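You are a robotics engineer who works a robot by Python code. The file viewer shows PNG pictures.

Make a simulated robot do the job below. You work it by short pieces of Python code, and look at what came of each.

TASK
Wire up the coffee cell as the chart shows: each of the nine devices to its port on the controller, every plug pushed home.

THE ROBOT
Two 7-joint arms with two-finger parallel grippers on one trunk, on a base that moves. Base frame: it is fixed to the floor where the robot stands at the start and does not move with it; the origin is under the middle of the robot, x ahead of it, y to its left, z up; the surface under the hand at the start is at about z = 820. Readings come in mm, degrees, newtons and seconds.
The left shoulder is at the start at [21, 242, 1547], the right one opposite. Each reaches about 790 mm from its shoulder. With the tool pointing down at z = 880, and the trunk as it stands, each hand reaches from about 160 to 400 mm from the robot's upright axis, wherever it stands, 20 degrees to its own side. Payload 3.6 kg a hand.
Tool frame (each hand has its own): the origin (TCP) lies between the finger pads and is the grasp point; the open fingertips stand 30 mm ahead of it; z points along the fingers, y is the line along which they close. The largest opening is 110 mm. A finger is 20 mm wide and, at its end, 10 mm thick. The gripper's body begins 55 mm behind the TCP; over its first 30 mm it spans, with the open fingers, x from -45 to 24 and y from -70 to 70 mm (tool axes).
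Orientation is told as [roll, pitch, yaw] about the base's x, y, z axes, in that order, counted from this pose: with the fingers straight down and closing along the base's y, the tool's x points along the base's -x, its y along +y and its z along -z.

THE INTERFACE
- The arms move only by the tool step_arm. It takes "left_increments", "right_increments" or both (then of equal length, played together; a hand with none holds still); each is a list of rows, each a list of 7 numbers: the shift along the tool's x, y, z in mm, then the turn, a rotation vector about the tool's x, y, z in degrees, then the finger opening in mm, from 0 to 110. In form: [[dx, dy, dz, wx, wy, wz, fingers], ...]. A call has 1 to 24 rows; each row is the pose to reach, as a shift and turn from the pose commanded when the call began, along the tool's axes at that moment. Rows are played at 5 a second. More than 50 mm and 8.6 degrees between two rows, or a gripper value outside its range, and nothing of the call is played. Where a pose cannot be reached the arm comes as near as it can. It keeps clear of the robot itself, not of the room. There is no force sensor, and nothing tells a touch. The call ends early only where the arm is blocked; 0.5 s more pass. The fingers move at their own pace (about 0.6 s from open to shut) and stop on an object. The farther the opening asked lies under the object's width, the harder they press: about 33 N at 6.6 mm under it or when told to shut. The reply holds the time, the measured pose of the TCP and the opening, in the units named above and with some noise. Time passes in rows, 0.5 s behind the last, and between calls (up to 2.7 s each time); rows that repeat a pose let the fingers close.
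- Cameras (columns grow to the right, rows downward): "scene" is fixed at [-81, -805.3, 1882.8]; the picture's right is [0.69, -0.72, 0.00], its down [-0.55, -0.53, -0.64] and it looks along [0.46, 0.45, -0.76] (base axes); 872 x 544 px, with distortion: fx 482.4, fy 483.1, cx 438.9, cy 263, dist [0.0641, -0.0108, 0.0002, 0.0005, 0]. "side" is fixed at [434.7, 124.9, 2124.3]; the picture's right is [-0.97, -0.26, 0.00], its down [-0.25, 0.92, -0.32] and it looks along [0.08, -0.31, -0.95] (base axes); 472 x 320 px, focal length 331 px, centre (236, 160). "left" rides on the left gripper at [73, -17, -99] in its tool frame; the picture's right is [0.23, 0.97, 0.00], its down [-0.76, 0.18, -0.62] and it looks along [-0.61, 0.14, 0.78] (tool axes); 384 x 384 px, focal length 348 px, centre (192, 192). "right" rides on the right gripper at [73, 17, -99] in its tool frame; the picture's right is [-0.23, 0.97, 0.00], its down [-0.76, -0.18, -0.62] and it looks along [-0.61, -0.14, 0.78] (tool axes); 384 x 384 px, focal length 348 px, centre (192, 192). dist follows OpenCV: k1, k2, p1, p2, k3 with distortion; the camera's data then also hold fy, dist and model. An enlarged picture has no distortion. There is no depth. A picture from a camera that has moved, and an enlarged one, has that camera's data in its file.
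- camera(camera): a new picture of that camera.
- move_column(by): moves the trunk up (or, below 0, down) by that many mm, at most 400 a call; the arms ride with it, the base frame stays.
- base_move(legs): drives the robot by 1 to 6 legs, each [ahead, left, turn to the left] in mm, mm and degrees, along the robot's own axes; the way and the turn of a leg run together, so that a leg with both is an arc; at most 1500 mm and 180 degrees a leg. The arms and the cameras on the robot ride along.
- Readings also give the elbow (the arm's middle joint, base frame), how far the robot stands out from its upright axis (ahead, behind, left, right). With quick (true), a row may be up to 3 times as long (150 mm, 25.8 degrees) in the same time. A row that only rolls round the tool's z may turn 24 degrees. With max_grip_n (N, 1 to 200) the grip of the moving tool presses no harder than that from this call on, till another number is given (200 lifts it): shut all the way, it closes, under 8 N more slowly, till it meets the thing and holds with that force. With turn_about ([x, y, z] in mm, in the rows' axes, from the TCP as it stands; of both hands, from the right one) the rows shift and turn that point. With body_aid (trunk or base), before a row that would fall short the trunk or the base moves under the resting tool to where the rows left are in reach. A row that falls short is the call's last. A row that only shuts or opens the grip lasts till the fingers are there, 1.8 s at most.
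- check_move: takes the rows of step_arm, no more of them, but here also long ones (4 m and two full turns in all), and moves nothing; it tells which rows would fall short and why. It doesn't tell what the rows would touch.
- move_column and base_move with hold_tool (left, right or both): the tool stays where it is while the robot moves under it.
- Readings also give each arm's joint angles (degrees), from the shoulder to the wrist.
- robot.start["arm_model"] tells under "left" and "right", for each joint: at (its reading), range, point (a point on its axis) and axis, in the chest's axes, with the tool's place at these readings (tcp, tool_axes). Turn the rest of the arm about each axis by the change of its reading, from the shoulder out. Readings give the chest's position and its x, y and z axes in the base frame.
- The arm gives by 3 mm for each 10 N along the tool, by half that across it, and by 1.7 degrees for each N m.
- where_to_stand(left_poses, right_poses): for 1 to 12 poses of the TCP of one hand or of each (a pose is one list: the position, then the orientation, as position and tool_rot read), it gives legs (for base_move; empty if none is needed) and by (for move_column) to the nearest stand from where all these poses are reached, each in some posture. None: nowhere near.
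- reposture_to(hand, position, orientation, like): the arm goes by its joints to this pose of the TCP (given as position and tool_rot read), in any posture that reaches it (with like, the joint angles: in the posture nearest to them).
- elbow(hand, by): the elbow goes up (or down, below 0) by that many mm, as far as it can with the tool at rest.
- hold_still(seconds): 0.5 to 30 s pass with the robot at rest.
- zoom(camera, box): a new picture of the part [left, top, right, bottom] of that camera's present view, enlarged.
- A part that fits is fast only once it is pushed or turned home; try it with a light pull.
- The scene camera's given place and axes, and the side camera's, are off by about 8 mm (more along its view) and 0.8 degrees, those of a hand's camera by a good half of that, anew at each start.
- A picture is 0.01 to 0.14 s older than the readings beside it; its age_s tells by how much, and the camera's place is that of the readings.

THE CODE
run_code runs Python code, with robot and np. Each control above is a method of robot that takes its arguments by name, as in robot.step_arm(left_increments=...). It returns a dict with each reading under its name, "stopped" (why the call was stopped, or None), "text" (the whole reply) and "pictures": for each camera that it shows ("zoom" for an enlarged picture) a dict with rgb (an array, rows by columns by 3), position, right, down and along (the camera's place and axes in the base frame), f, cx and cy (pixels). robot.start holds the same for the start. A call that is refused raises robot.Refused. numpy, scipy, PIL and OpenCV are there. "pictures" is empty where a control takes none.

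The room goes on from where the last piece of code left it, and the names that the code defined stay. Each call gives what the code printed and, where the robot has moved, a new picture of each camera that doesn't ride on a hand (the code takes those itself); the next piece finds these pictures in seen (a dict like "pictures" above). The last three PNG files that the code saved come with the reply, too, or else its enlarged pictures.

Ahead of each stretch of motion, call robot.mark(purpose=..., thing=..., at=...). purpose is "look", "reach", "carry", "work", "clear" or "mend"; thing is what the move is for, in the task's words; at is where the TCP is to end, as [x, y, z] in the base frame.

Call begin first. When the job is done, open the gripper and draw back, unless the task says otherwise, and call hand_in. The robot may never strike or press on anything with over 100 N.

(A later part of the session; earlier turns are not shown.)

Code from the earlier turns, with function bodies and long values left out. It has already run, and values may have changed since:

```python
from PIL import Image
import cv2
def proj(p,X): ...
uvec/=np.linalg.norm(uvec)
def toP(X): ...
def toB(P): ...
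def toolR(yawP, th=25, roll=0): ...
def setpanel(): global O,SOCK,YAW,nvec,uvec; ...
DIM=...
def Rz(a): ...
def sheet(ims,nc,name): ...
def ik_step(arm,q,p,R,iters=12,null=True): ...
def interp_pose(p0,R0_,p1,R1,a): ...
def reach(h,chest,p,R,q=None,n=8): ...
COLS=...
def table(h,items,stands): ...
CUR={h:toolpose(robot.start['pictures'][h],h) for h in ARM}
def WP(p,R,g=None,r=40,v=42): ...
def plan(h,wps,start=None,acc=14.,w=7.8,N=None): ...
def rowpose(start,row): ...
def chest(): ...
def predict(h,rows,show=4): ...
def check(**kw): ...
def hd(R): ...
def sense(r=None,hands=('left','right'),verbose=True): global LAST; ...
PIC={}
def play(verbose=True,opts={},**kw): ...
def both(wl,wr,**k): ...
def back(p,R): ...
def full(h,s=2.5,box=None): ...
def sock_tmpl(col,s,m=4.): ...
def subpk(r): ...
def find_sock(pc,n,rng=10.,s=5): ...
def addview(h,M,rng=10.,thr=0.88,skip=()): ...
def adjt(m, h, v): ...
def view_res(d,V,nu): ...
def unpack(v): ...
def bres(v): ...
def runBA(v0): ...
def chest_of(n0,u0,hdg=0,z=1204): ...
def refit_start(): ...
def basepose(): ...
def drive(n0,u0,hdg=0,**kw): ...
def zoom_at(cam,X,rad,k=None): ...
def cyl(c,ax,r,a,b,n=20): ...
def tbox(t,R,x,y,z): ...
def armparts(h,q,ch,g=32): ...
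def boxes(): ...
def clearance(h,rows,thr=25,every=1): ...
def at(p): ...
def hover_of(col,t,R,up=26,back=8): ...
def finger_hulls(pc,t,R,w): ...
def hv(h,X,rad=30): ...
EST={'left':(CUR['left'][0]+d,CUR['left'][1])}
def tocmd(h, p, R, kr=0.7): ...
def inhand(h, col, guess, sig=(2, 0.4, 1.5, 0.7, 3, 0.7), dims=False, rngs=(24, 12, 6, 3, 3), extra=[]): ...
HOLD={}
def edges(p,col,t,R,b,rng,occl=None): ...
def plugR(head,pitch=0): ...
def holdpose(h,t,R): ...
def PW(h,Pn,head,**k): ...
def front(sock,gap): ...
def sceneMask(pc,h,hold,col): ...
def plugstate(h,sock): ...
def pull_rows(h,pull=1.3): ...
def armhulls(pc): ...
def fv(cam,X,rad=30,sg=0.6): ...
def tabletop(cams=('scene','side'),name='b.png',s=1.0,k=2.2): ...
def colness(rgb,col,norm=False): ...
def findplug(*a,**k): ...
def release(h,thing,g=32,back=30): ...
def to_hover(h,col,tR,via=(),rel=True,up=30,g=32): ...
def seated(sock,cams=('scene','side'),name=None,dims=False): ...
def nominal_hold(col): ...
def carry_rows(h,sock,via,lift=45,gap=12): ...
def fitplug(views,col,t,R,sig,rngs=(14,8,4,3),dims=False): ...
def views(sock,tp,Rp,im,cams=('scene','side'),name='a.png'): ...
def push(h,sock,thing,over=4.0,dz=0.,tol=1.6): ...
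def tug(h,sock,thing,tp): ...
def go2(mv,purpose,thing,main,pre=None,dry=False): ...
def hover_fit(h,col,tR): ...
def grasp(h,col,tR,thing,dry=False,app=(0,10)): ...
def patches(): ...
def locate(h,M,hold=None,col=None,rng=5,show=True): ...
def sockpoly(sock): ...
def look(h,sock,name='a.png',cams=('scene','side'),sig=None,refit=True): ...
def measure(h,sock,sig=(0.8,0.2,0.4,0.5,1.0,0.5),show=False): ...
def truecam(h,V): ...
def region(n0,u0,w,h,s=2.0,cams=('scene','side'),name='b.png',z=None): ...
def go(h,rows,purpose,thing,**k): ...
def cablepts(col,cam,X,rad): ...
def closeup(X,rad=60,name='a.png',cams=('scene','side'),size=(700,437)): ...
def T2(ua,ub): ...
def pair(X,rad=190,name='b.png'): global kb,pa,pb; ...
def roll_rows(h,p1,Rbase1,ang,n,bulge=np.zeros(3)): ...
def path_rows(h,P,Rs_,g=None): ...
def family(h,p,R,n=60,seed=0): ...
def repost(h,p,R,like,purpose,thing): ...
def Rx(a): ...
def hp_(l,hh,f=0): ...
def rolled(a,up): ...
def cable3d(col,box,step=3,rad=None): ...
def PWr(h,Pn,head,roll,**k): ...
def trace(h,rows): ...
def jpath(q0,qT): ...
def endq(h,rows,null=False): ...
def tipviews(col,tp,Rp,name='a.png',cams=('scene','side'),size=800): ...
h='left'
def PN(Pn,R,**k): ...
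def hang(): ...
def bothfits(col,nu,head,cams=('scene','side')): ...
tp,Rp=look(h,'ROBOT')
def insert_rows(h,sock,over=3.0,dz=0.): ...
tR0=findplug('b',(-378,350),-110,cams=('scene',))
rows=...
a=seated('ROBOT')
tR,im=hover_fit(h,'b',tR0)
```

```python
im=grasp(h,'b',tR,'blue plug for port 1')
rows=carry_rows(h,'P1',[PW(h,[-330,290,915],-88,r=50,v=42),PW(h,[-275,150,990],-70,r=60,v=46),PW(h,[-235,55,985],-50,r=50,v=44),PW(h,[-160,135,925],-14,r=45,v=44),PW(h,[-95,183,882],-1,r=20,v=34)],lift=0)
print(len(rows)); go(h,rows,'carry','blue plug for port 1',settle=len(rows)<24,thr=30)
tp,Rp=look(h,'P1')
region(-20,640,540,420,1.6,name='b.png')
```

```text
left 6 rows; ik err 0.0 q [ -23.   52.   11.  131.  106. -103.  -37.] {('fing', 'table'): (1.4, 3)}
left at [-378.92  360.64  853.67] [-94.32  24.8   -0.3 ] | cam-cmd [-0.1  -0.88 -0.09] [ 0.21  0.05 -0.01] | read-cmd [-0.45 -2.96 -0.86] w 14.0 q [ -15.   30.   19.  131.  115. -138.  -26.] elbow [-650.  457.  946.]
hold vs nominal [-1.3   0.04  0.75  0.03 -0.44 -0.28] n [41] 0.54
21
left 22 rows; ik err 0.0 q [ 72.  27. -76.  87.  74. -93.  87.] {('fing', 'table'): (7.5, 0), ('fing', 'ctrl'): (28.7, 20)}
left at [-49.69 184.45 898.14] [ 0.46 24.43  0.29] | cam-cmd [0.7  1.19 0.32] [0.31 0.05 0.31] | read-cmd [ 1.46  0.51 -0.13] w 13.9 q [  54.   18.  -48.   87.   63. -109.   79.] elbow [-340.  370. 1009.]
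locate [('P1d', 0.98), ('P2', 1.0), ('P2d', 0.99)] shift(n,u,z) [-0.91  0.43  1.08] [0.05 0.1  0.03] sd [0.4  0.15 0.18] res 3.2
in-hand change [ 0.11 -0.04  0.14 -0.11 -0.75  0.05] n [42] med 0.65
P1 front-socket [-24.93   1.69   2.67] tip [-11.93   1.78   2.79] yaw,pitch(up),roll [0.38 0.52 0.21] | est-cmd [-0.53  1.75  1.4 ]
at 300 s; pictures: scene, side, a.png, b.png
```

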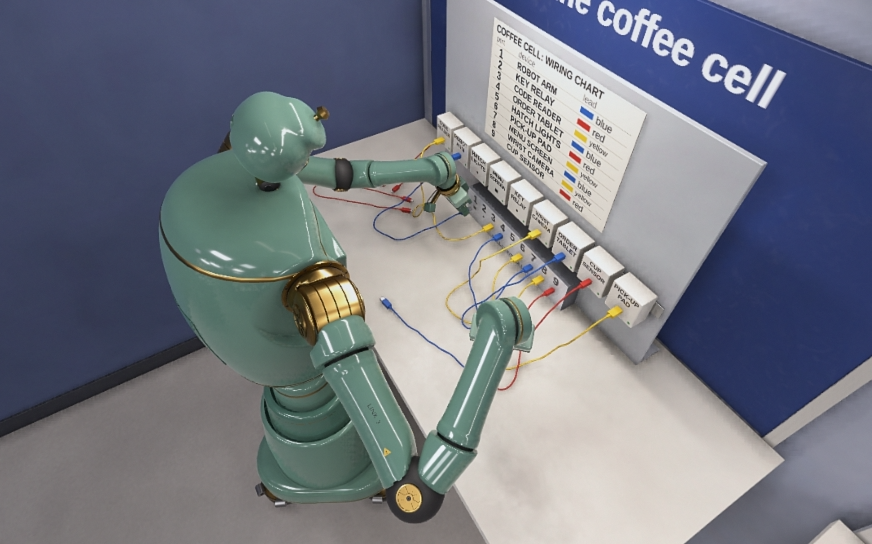

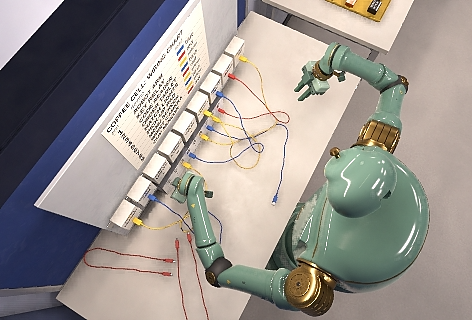

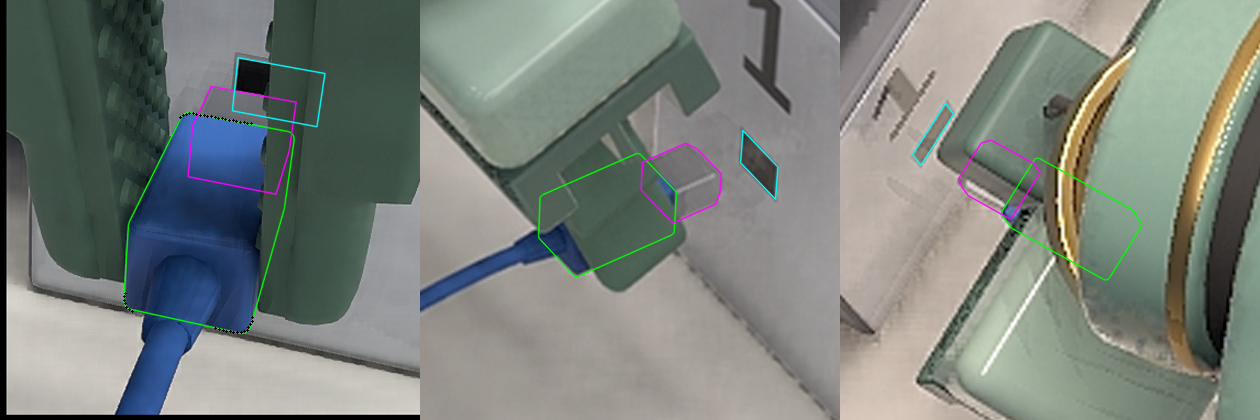

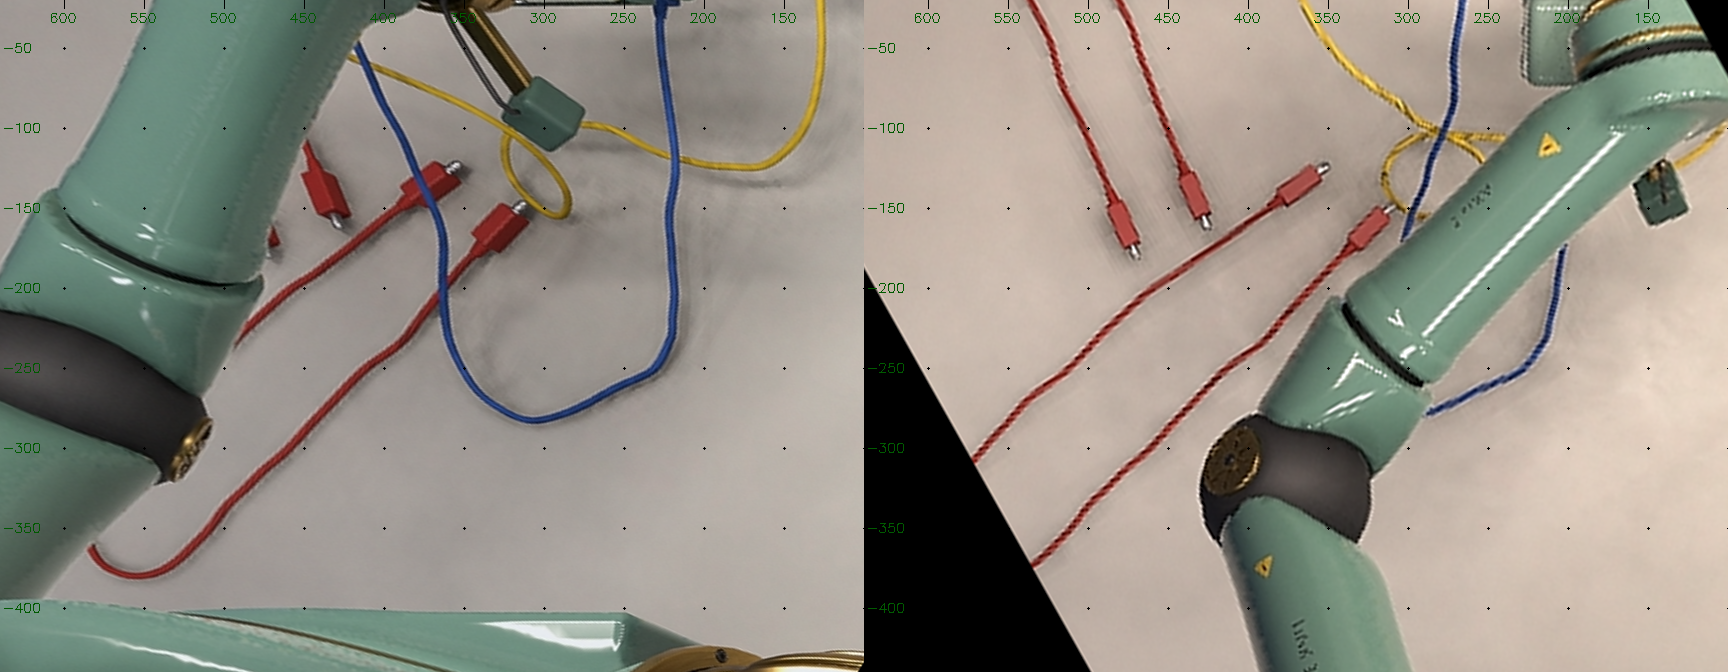

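```python
tipviews('b',tp,Rp,'b.png',size=700)
def sockview(h,sock,name='a.png',size=800):
    t0,R0_=CUR[h]; X=t0+(SOCK[sock]-EST[h][0])@EST[h][1]@R0_.T; V=hv(h,X,22); pc=V[0]
    SP=t0+(sockpoly(sock)-EST[h][0])@EST[h][1]@R0_.T; uv=proj(pc,SP); k=size/pc['rgb'].shape[0]
    im=cv2.resize((255*(pc['rgb']/255.)**0.7).astype(np.uint8),(size,size),interpolation=cv2.INTER_CUBIC).copy()
    cv2.polylines(im,[np.round((uv*k-0.5)*16).astype(np.int32)],True,(0,255,255),1,cv2.LINE_AA,4)
    Image.fromarray(im[::-1,::-1]).save(name); print('px per mm (u,z)',k*np.linalg.norm(proj(pc,X+uvec)-proj(pc,X)),k*np.linalg.norm(proj(pc,X+[0,0,1])-proj(pc,X)))
sockview(h,'P1')
```

```text
px per mm (u,z) 18.09835820008438 15.976772194815446
at 300 s; pictures: b.png, a.png
```

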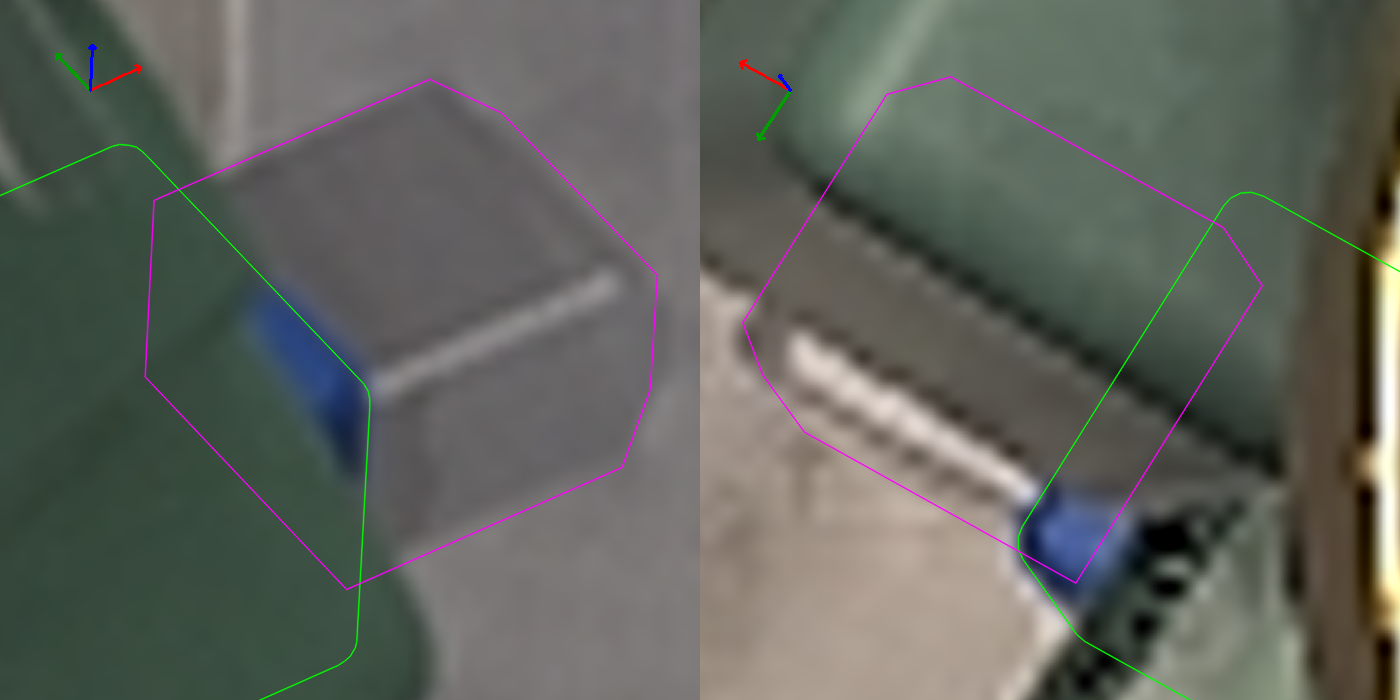

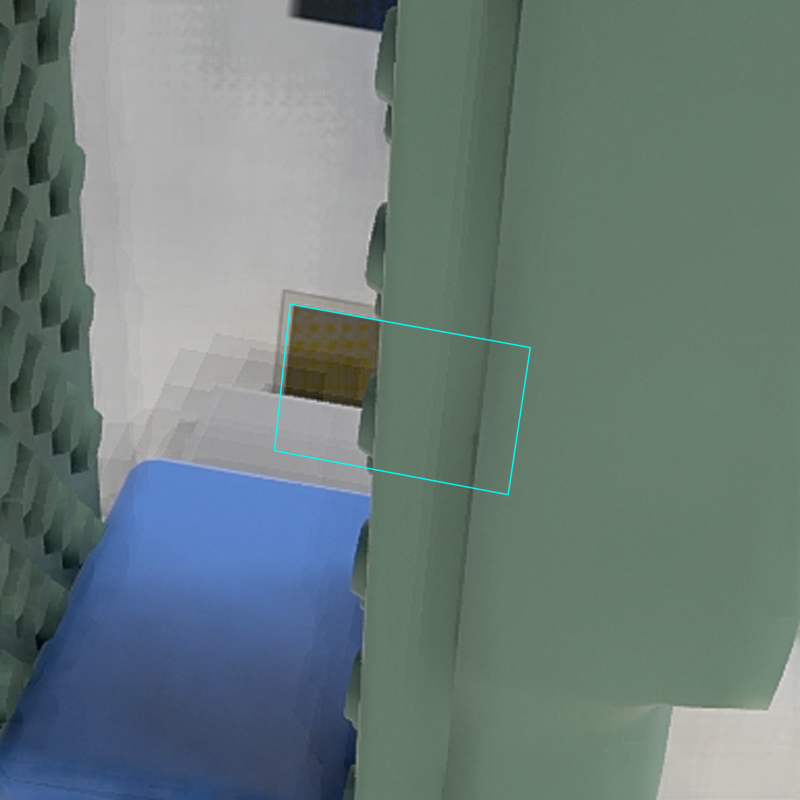

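```python
ok=push(h,'P1','blue plug into port 1',over=5.8,dz=-0.1,tol=1.9)
tipviews('b',SOCK['P1'],plugR(0),'b.png',size=600)
```

```text
left 9 rows; ik err 0.0 q [ 64.  19. -60.  77.  67. -97.  76.] {('fing', 'ctrl'): (-2.0, 7)}
in-hand change [ 0.08  0.01  0.16 -0.09 -0.7  -0.05] n [39] med 0.34
P1 front-socket [ 0.53 -0.52 -0.1 ] tip [13.53 -0.59 -0.07] yaw,pitch(up),roll [-0.29  0.13 -0.12] | est-cmd [-5.63  1.34  1.49]
arm gave [-5.1  -0.42  0.1 ]
in-hand change [ 0.07  0.01  0.17 -0.09 -0.7  -0.05] n [39] med 0.33
P1 front-socket [ 0.71 -0.45 -0.18] tip [13.71 -0.51  0.01] yaw,pitch(up),roll [-0.29  0.84 -0.05] | est-cmd [0.84 1.8  0.99]
plug moved [ 0.18  0.08 -0.08] arm gave [ 1.37  0.05 -0.41]
FAST
at 302 s; pictures: scene, side, a.png, b.png
```

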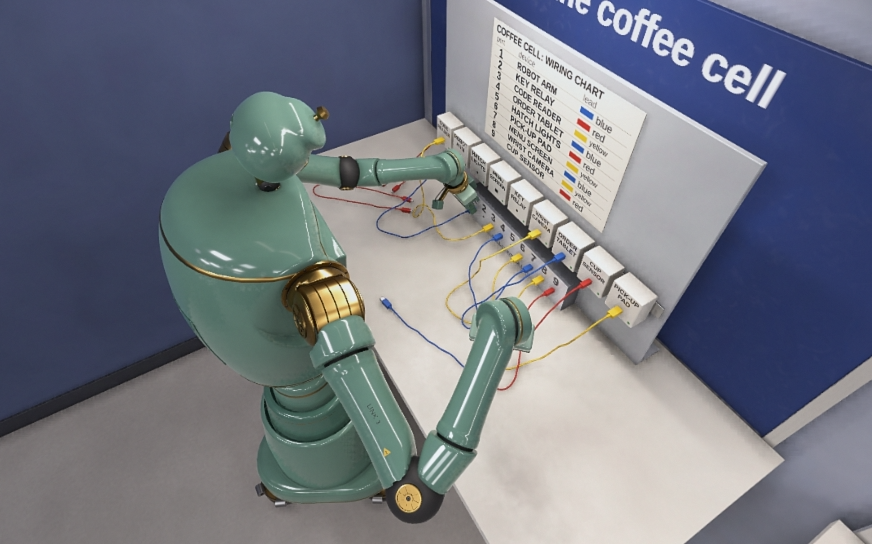

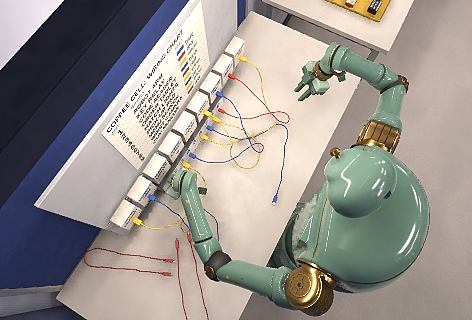

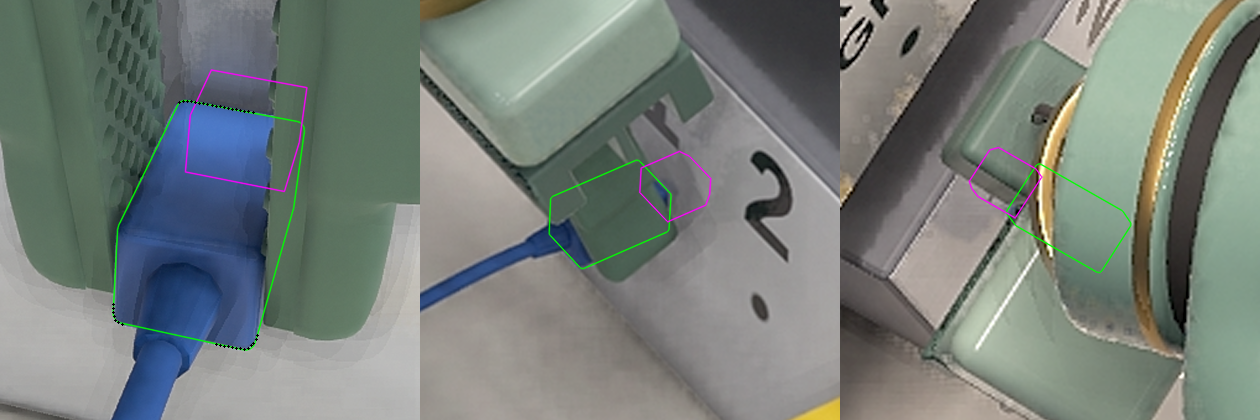

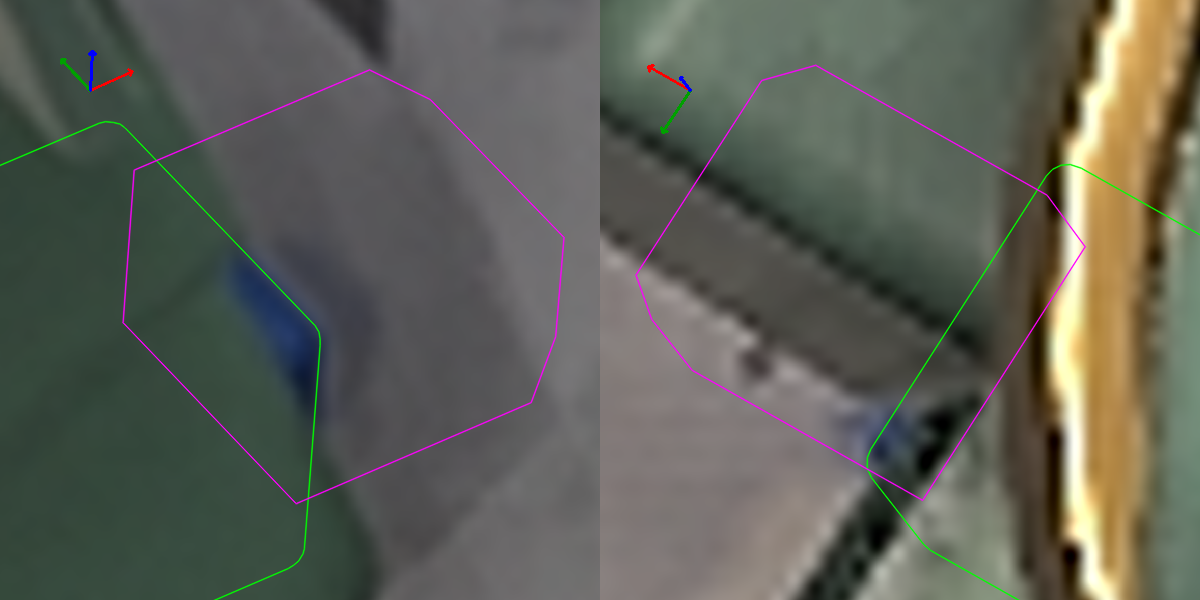

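```python
tR0=findplug('r',(-161,323),-42,cams=('scene',))
hp,hR=hover_of('r',*tR0,up=26,back=12)
pre,w0=release(h,'',28)
wps=[w0,WP(toB([-120,195,1010]),toolR(-8,25),r=50,v=44),WP(toB([-205,320,1040]),toolR(-34,25),g=24,r=40,v=42),WP(hp-hR[:,2]*90,hR,r=30,v=36),WP(hp,hR,v=24)]
rows=np.vstack([pre,plan(h,wps)])
go(h,rows,'reach','red plug for port 5',thr=25)
a=seated('P1')
tR,im=hover_fit(h,'r',tR0); sheet(a+[im,cv2.resize(PIC['left']['rgb'][::-1,::-1],(420,420))],4,'a.png')
closeup(toB([-180,320,860]),70,'b.png',size=(600,600))
```

```text
plug front [-154.04  314.91  826.76] heading,pitch,roll [-44.9    0.03  -0.  ] n [83] med 0.4
left 18 rows; ik err 0.0 q [ 42.  66. -52. 113.  87. -70.  15.] {('bump', 'HATCH'): (13.9, 0), ('fing', 'ctrl'): (4.6, 0), ('fing', 'plugP1'): (-6.1, 1)}
left at [-181.73  341.26  878.15] [-44.85  25.04   0.19] | cam-cmd [-0.01 -1.72 -1.12] [ 0.09 -0.16  0.13] | read-cmd [ 0.74 -0.68 -2.08] w 23.6 q [  17.   35.   -6.  113.   86. -112.   13.] elbow [-500.  472.  952.]
P1 seat offset [-0.02 -0.45  0.2  -1.85 -0.16  0.22 -0.   -0.   -0.  ] sd [0.14 0.17 0.25] n [97, 74]
hover fit (plug frame) [ 3.29 -1.47 -0.68  0.19 -0.11  0.38] n [141] 0.4
at 306 s; pictures: scene, side, a.png, b.png
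```

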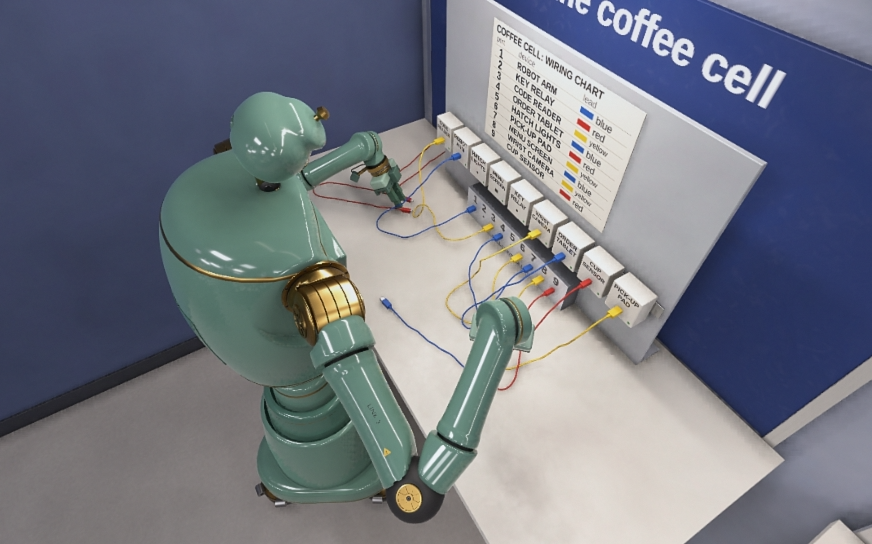

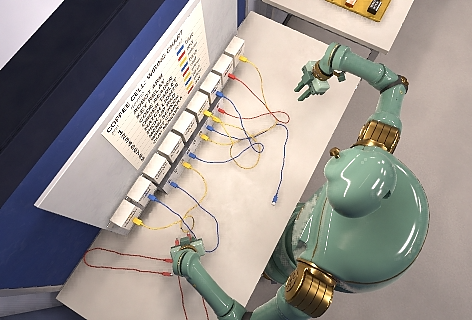

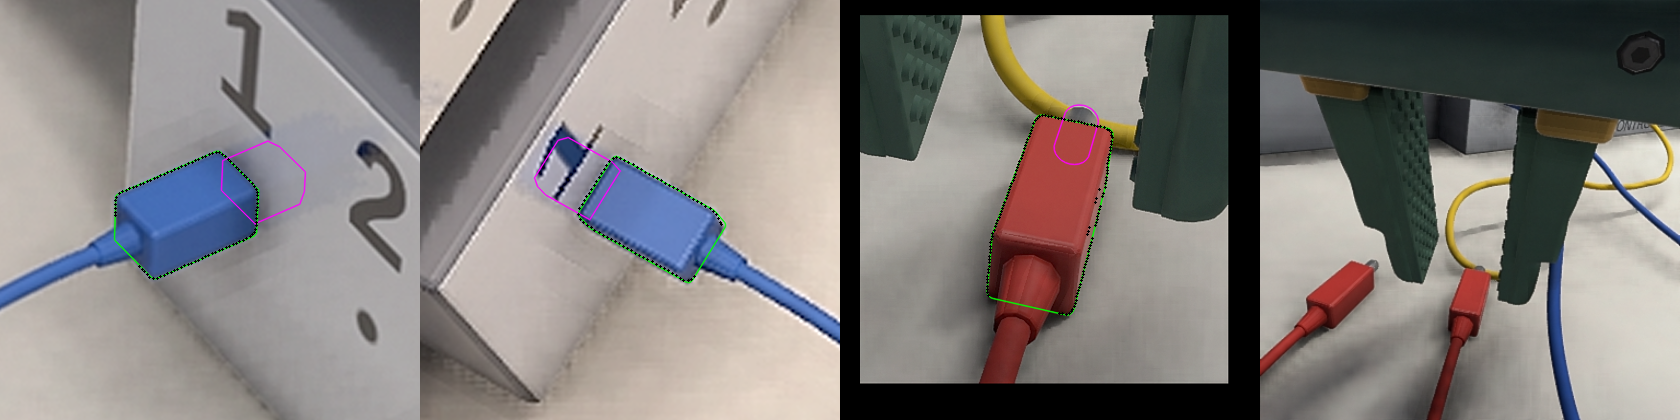

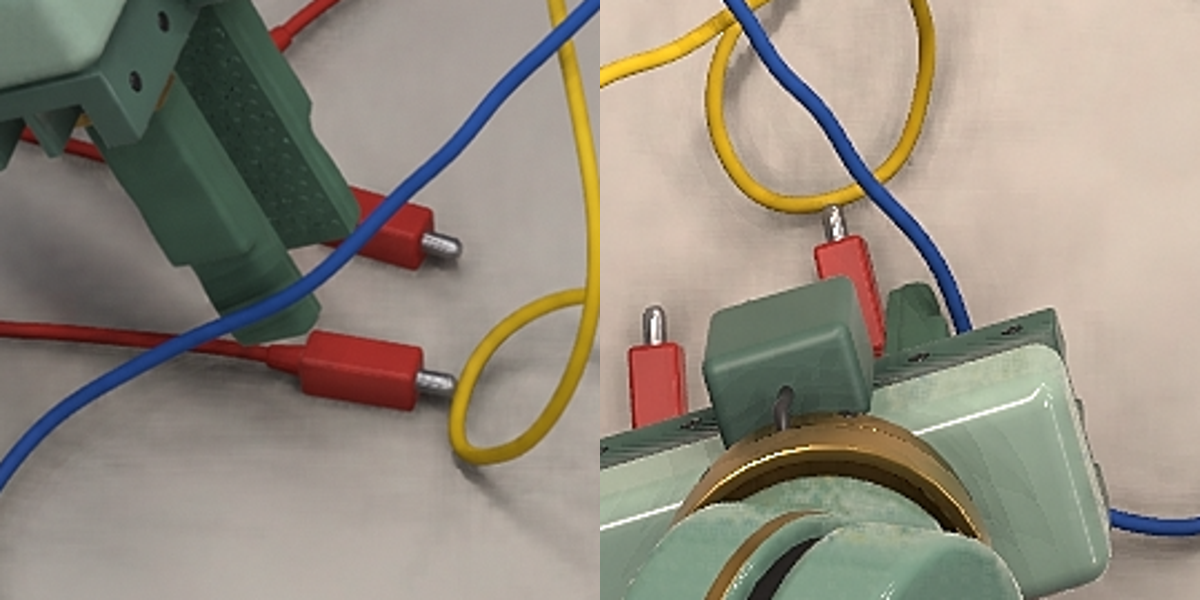

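```python
im=grasp(h,'r',tR,'red plug for port 5',app=(4.5,10))
rows=carry_rows(h,'P5',[PW(h,[-186,347,915],-45,r=35,v=28),PW(h,[-255,300,980],-55,r=50,v=42),PW(h,[-245,90,965],-45,r=70,v=46),PW(h,[-115,5,892],-4,r=35,v=40)],lift=0)
print(len(rows)); go(h,rows,'carry','red plug for port 5',settle=len(rows)<24,thr=30)
tp,Rp=look(h,'P5')
region(-20,640,680,420,1.3,name='b.png')
```

```text
left 6 rows; ik err 0.0 q [ 19.  42. -17. 109.  82. -97.  11.] {('fing', 'table'): (0.3, 3)}
left at [-174.45  333.31  851.61] [-44.23  25.    -0.03] | cam-cmd [-1.34  1.05 -1.02] [ 0.05 -0.09  0.36] | read-cmd [-1.27  1.   -1.14] w 10.7 q [  16.   32.   -7.  110.   80. -108.   10.] elbow [-503.  453.  942.]
hold vs nominal [ 0.36  0.02  1.05  0.18 -0.26 -0.37] n [27] 0.42
21
left 22 rows; ik err 0.0 q [ 76.  -4. -81.  60.  71. -92.  94.] {('fing', 'table'): (7.1, 0), ('fing', 'plugP6'): (24.4, 21), ('fing', 'plugP4'): (27.5, 21), ('fing', 'ctrl'): (27.5, 21)}
left at [-47.54  -1.1  893.23] [ 0.74 24.78  0.05] | cam-cmd [ 1.5   0.42 -2.17] [ 0.2  -0.09  0.39] | read-cmd [ 1.34 -0.38 -3.2 ] w 10.6 q [  64.   -9.  -60.   59.   55. -101.   87.] elbow [-310.  221. 1048.]
locate [('P3d', 0.99), ('P6d', 0.99), ('txt0', 0.92), ('txt2', 0.9), ('txt4', 0.89), ('txt5', 0.91)] shift(n,u,z) [-1.73 -0.2   0.08] [0.07 0.08 0.  ] sd [0.17 0.16 0.12] res 0.4
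in-hand change [ 0.04 -0.02  0.35  0.02 -0.66  0.21] n [26] med 0.32
P5 front-socket [-21.34  -0.88  -3.17] tip [-11.84  -0.78  -3.07] yaw,pitch(up),roll [0.6  0.6  0.28] | est-cmd [-0.38  0.58 -2.09]
at 312 s; pictures: scene, side, a.png, b.png
```

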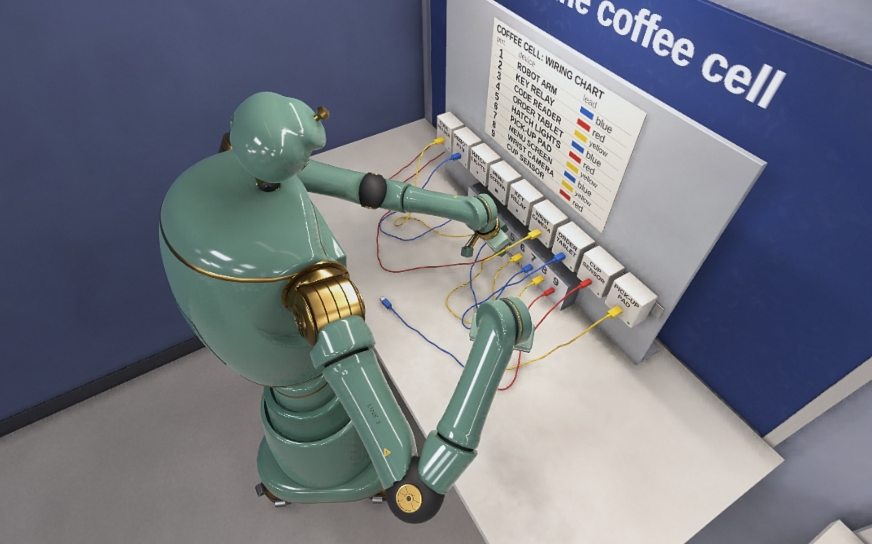

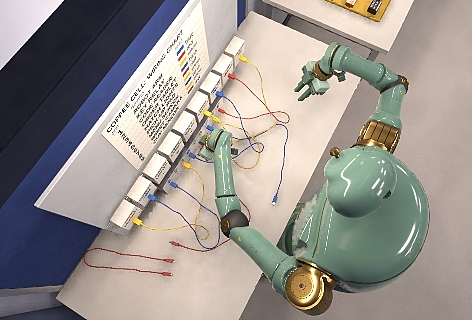

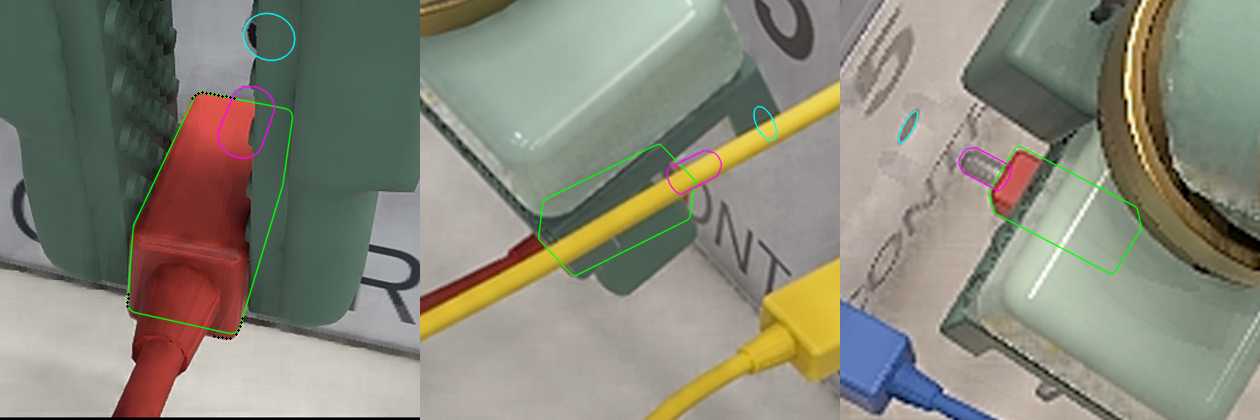

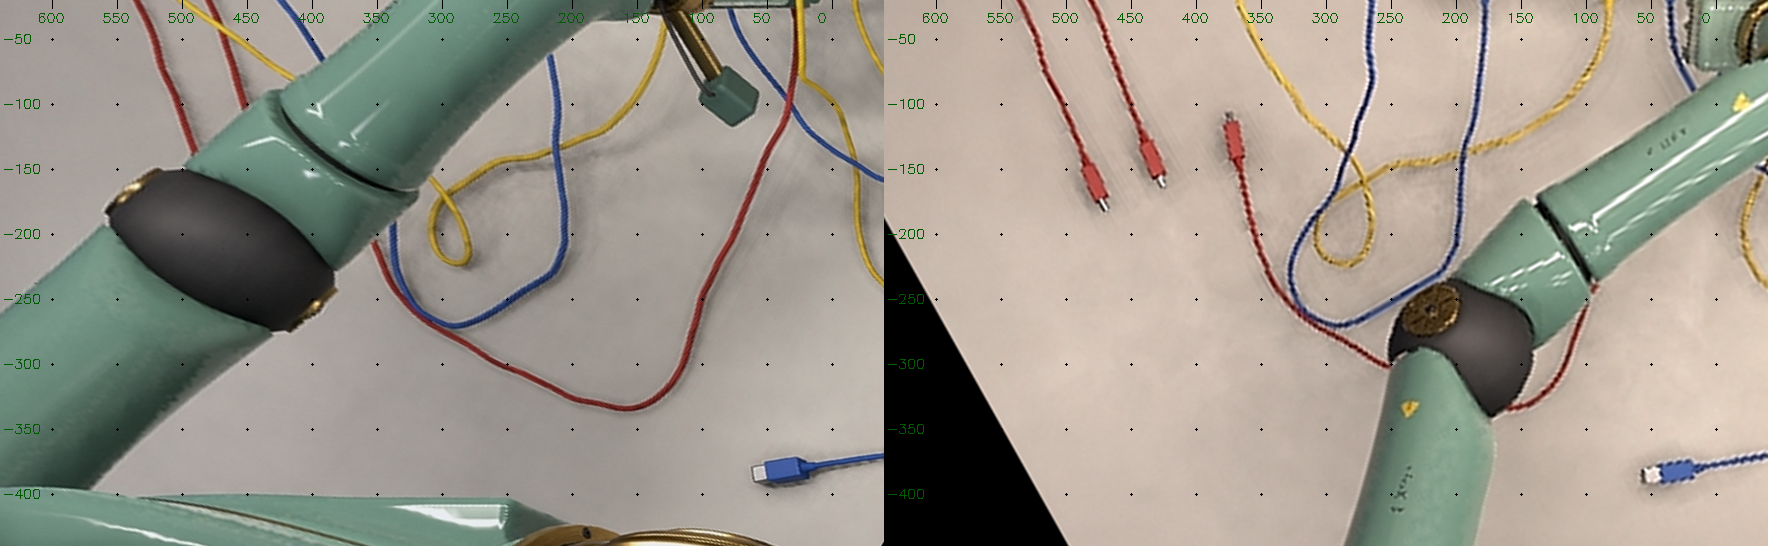

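```python
tipviews('r',tp,Rp,'b.png',size=600); sockview(h,'P5',size=600)
print(toP(SOCK['P5']),toP(SOCK['P9']),toP(SOCK['P2']))
```

```text
px per mm (u,z) 13.537752342614887 12.192541709843736
[  0.     0.   870.58] [   0.   -183.59  870.58] [  0.   137.69 870.58]
at 312 s; pictures: b.png, a.png
```

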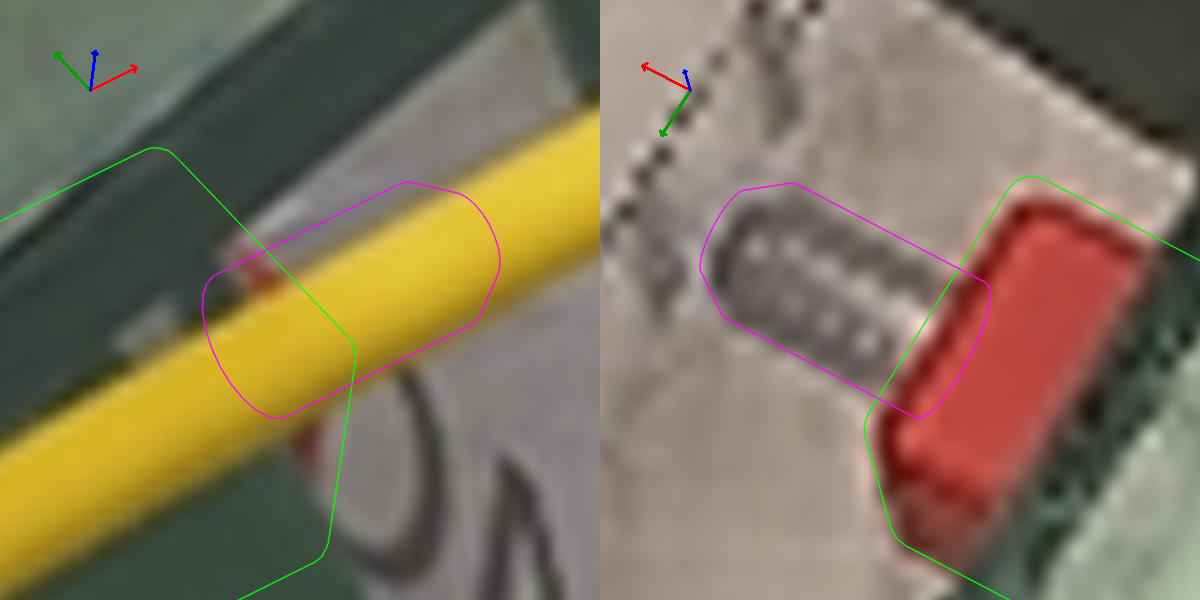

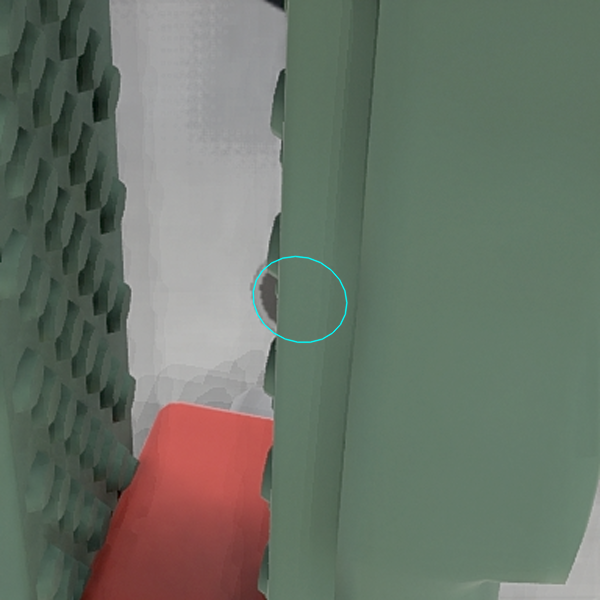

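```python
HOLD[h]=(HOLD[h][0]+HOLD[h][1]@np.array([-0.5,0.2,-0.2]),HOLD[h][1])
ok=push(h,'P5','red plug into port 5',over=5.0,dz=0.0,tol=1.6)
tipviews('r',SOCK['P5'],plugR(0),'b.png',size=600)
```

```text
left 8 rows; ik err 0.0 q [ 77.  -8. -78.  50.  70. -88.  85.] {('fing', 'ctrl'): (0.6, 6)}
in-hand change [ 0.26 -0.1   0.07  0.06 -0.95  0.13] n [28] med 0.44
P5 front-socket [ 0.52 -0.36 -0.02] tip [10.02 -0.33  0.02] yaw,pitch(up),roll [0.22 0.29 0.03] | est-cmd [-4.82  0.28 -1.87]
arm gave [-4.44 -0.3   0.22]
in-hand change [ 0.27 -0.09  0.09  0.06 -0.99  0.14] n [28] med 0.47
P5 front-socket [ 0.29 -0.34  0.06] tip [ 9.79 -0.3   0.21] yaw,pitch(up),roll [ 0.2   0.88 -0.04] | est-cmd [ 0.63  0.65 -2.28]
plug moved [-0.22  0.02  0.09] arm gave [ 1.02  0.07 -0.19]
FAST
at 315 s; pictures: scene, side, a.png, b.png
```

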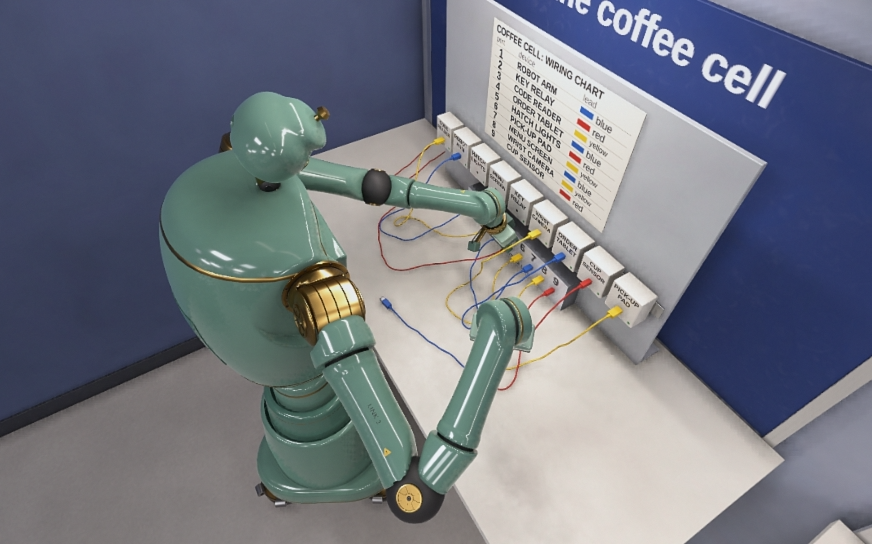

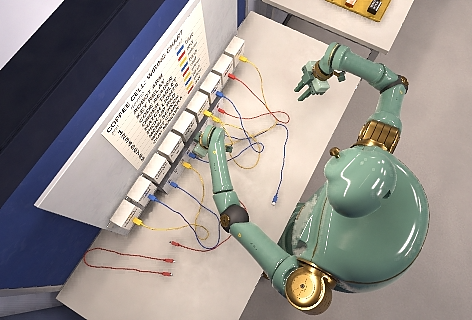

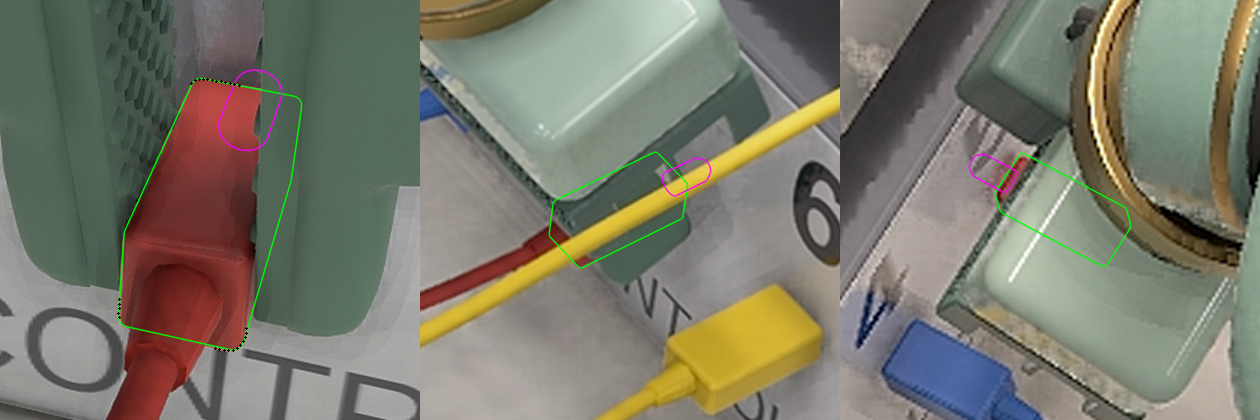

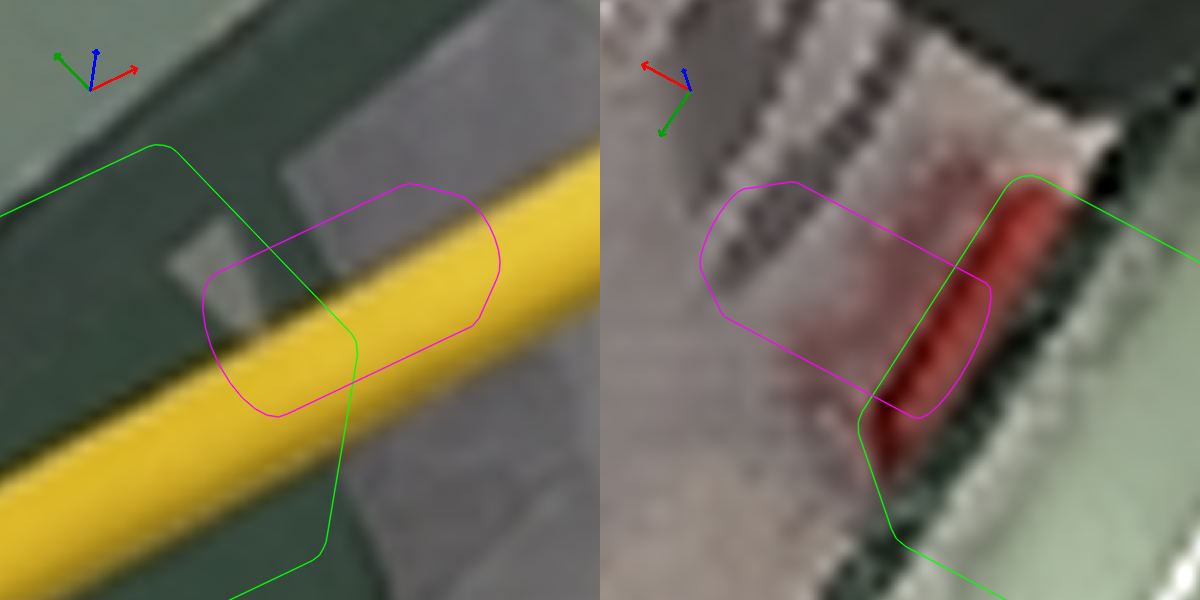

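```python
tR0=findplug('r',(-143,432),-158)
hp,hR=hover_of('r',*tR0)
pre,w0=release(h,'',28)
wps=[w0,WP(toB([-150,40,1010]),toolR(-15,25),r=60,v=44),WP(toB([-235,370,1040]),toolR(-100,20),v=45)]
rows=np.vstack([pre,plan(h,wps)])
go(h,rows,'reach','red plug for port 2',thr=25,settle=False)
a=seated('P5')
rows=to_hover(h,'r',tR0,via=[],rel=False,up=45,g=26)
go(h,rows,'reach','red plug for port 2',thr=60,dry=True)
sheet(a,2,'a.png')
```

```text
no blob
Traceback (most recent call last):
  File "code161", line 3, in <module>
    hp,hR=hover_of('r',*tR0)
          ~~~~~~~~^^^^^^^^^^
TypeError: Value after * must be an iterable, not NoneType
at 315 s; pictures: a.png
```

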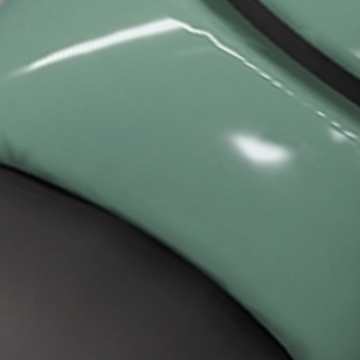

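```python
tR0=findplug('r',(-143,432),-158,cams=('side',))
hp,hR=hover_of('r',*tR0)
pre,w0=release(h,'',28)
wps=[w0,WP(toB([-150,40,1010]),toolR(-15,25),r=60,v=44),WP(toB([-225,380,1030]),toolR(-105,20),v=45)]
rows=np.vstack([pre,plan(h,wps)])
go(h,rows,'reach','red plug for port 2',thr=25,settle=False)
a=seated('P5')
rows=to_hover(h,'r',tR0,via=[],rel=False,up=45,g=26)
go(h,rows,'reach','red plug for port 2',thr=60,dry=True)
sheet(a,2,'a.png')
```

```text
plug front [-155.41  428.11  826.75] heading,pitch,roll [-157.36   -0.     -0.11] n [66] med 0.52
left 19 rows; ik err 0.0 q [  77.   73.  -65.  110.  141. -110.  -33.] {('bump', 'KEY'): (14.4, 1), ('fing', 'ctrl'): (6.5, 0), ('fing', 'plugP6'): (12.1, 0), ('fing', 'plugP4'): (14.7, 1), ('fing', 'plugP5'): (-5.2, 0)}
left at [-225.29  378.95 1028.36] [-104.67   19.92   -0.16] | cam-cmd [-0.55 -0.95 -1.64] [0.14 0.1  0.27] | read-cmd [-0.36 -1.82 -1.5 ] w 27.9 q [  48.   61.  -25.  110.  146. -136.  -14.] elbow [-448.  561. 1097.]
P5 seat offset [ 0.04 -0.14  0.23 -1.53 -0.88  0.49 -0.   -0.   -0.  ] sd [0.15 0.16 0.25] n [97, 69]
left 12 rows; ik err 0.0 q [  73.   40.  -70.   47.  132. -129. -105.] {('body', 'plugCODE'): (34.2, 8), ('body', 'CODE'): (40.0, 8), ('drum', 'CODE'): (39.3, 10), ('ring', 'CODE'): (51.7, 9), ('ring', 'plugCODE'): (54.0, 8), ('fing', 'table'): (27.0, 11)}
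every row is in reach
at 319 s; pictures: scene, side, a.png
```

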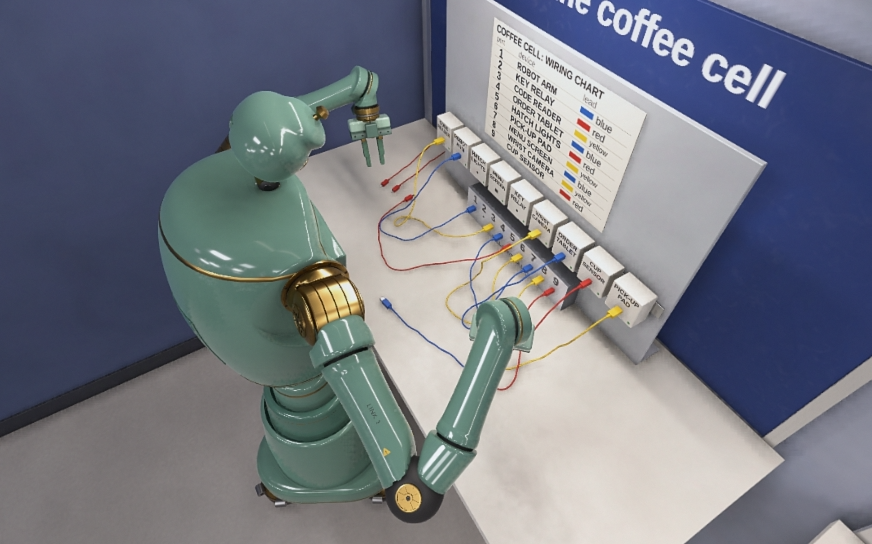

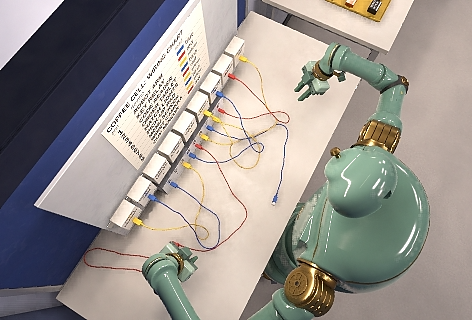

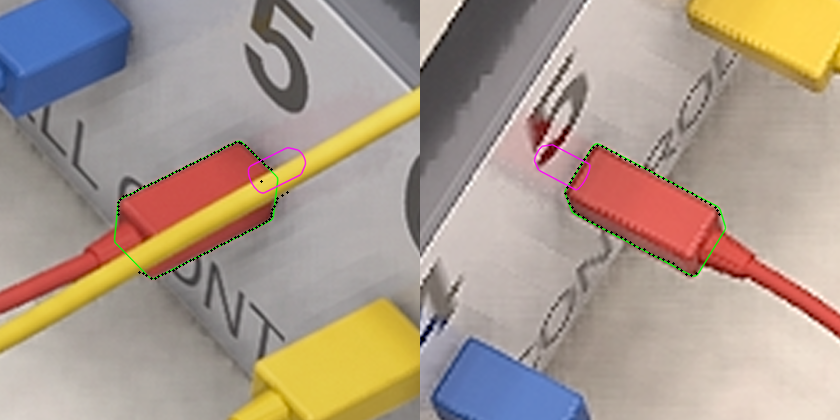

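```python
go(h,rows,'reach','red plug for port 2',thr=35)
tR,im=hover_fit(h,'r',tR0); sheet([im,cv2.resize(PIC['left']['rgb'][::-1,::-1],(420,420))],2,'a.png')
```

```text
left 12 rows; ik err 0.0 q [  73.   40.  -70.   47.  132. -129. -105.] {('body', 'plugCODE'): (34.2, 8), ('fing', 'table'): (27.0, 11)}
left at [-122.76  441.74  879.73] [-156.91   25.02   -0.49] | cam-cmd [-0.31  0.02  0.44] [0.32 0.07 0.24] | read-cmd [ 0.28 -0.73 -1.49] w 26.9 q [  66.   36.  -48.   48.  125. -143.  -96.] elbow [-340.  463. 1078.]
hover fit (plug frame) [ 1.65 -0.04  0.19 -0.05  0.05 -0.67] n [138] 0.27
at 322 s; pictures: scene, side, a.png
```

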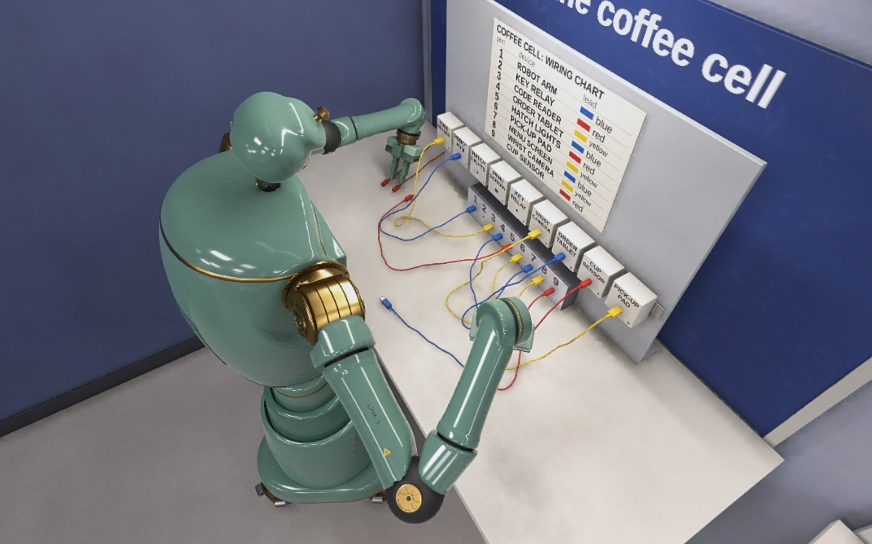

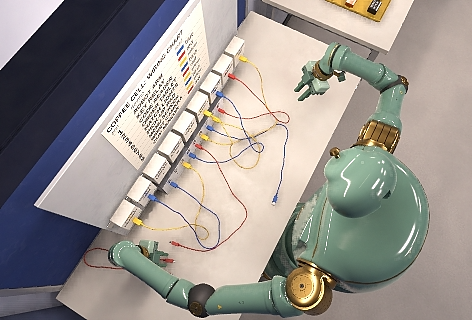

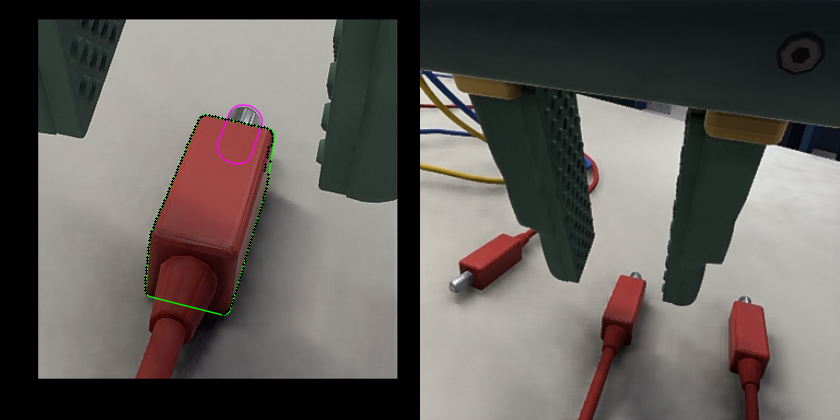

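```python
im=grasp(h,'r',tR,'red plug for port 2')
rows=carry_rows(h,'P2',[PW(h,[-190,420,885],-152,r=35,v=32),PW(h,[-305,375,1005],-118,r=60,v=45),PW(h,[-285,220,1000],-66,r=60,v=45),PW(h,[-190,142,930],-20,r=50,v=45),PW(h,[-95,138,882],-1,r=20,v=38)],lift=0)
print(len(rows)); go(h,rows,'carry','red plug for port 2',dry=True,thr=30)
```

```text
left 6 rows; ik err 0.0 q [  68.   39.  -62.   49.  126. -129. -106.] {('fing', 'table'): (-0.4, 4)}
left at [-131.04  439.81  853.  ] [-158.23   25.08    0.05] | cam-cmd [0.41 1.85 1.06] [0.17 0.12 0.  ] | read-cmd [-1.01  0.71 -0.74] w 10.8 q [  62.   36.  -46.   48.  119. -139. -101.] elbow [-343.  457. 1060.]
hold vs nominal [-0.12  0.07  0.62  0.13 -0.06 -0.47] n [26] 0.36
26
left 27 rows; ik err 4.6 q [ 74.  20. -79.  83.  73. -93.  92.] {('fing', 'table'): (6.3, 0), ('fing', 'plugP3'): (26.6, 25), ('fing', 'plugP1'): (28.1, 26), ('fing', 'ctrl'): (27.1, 25)}
every row is in reach
at 324 s; pictures: scene, side, 2089_zoom.png
```

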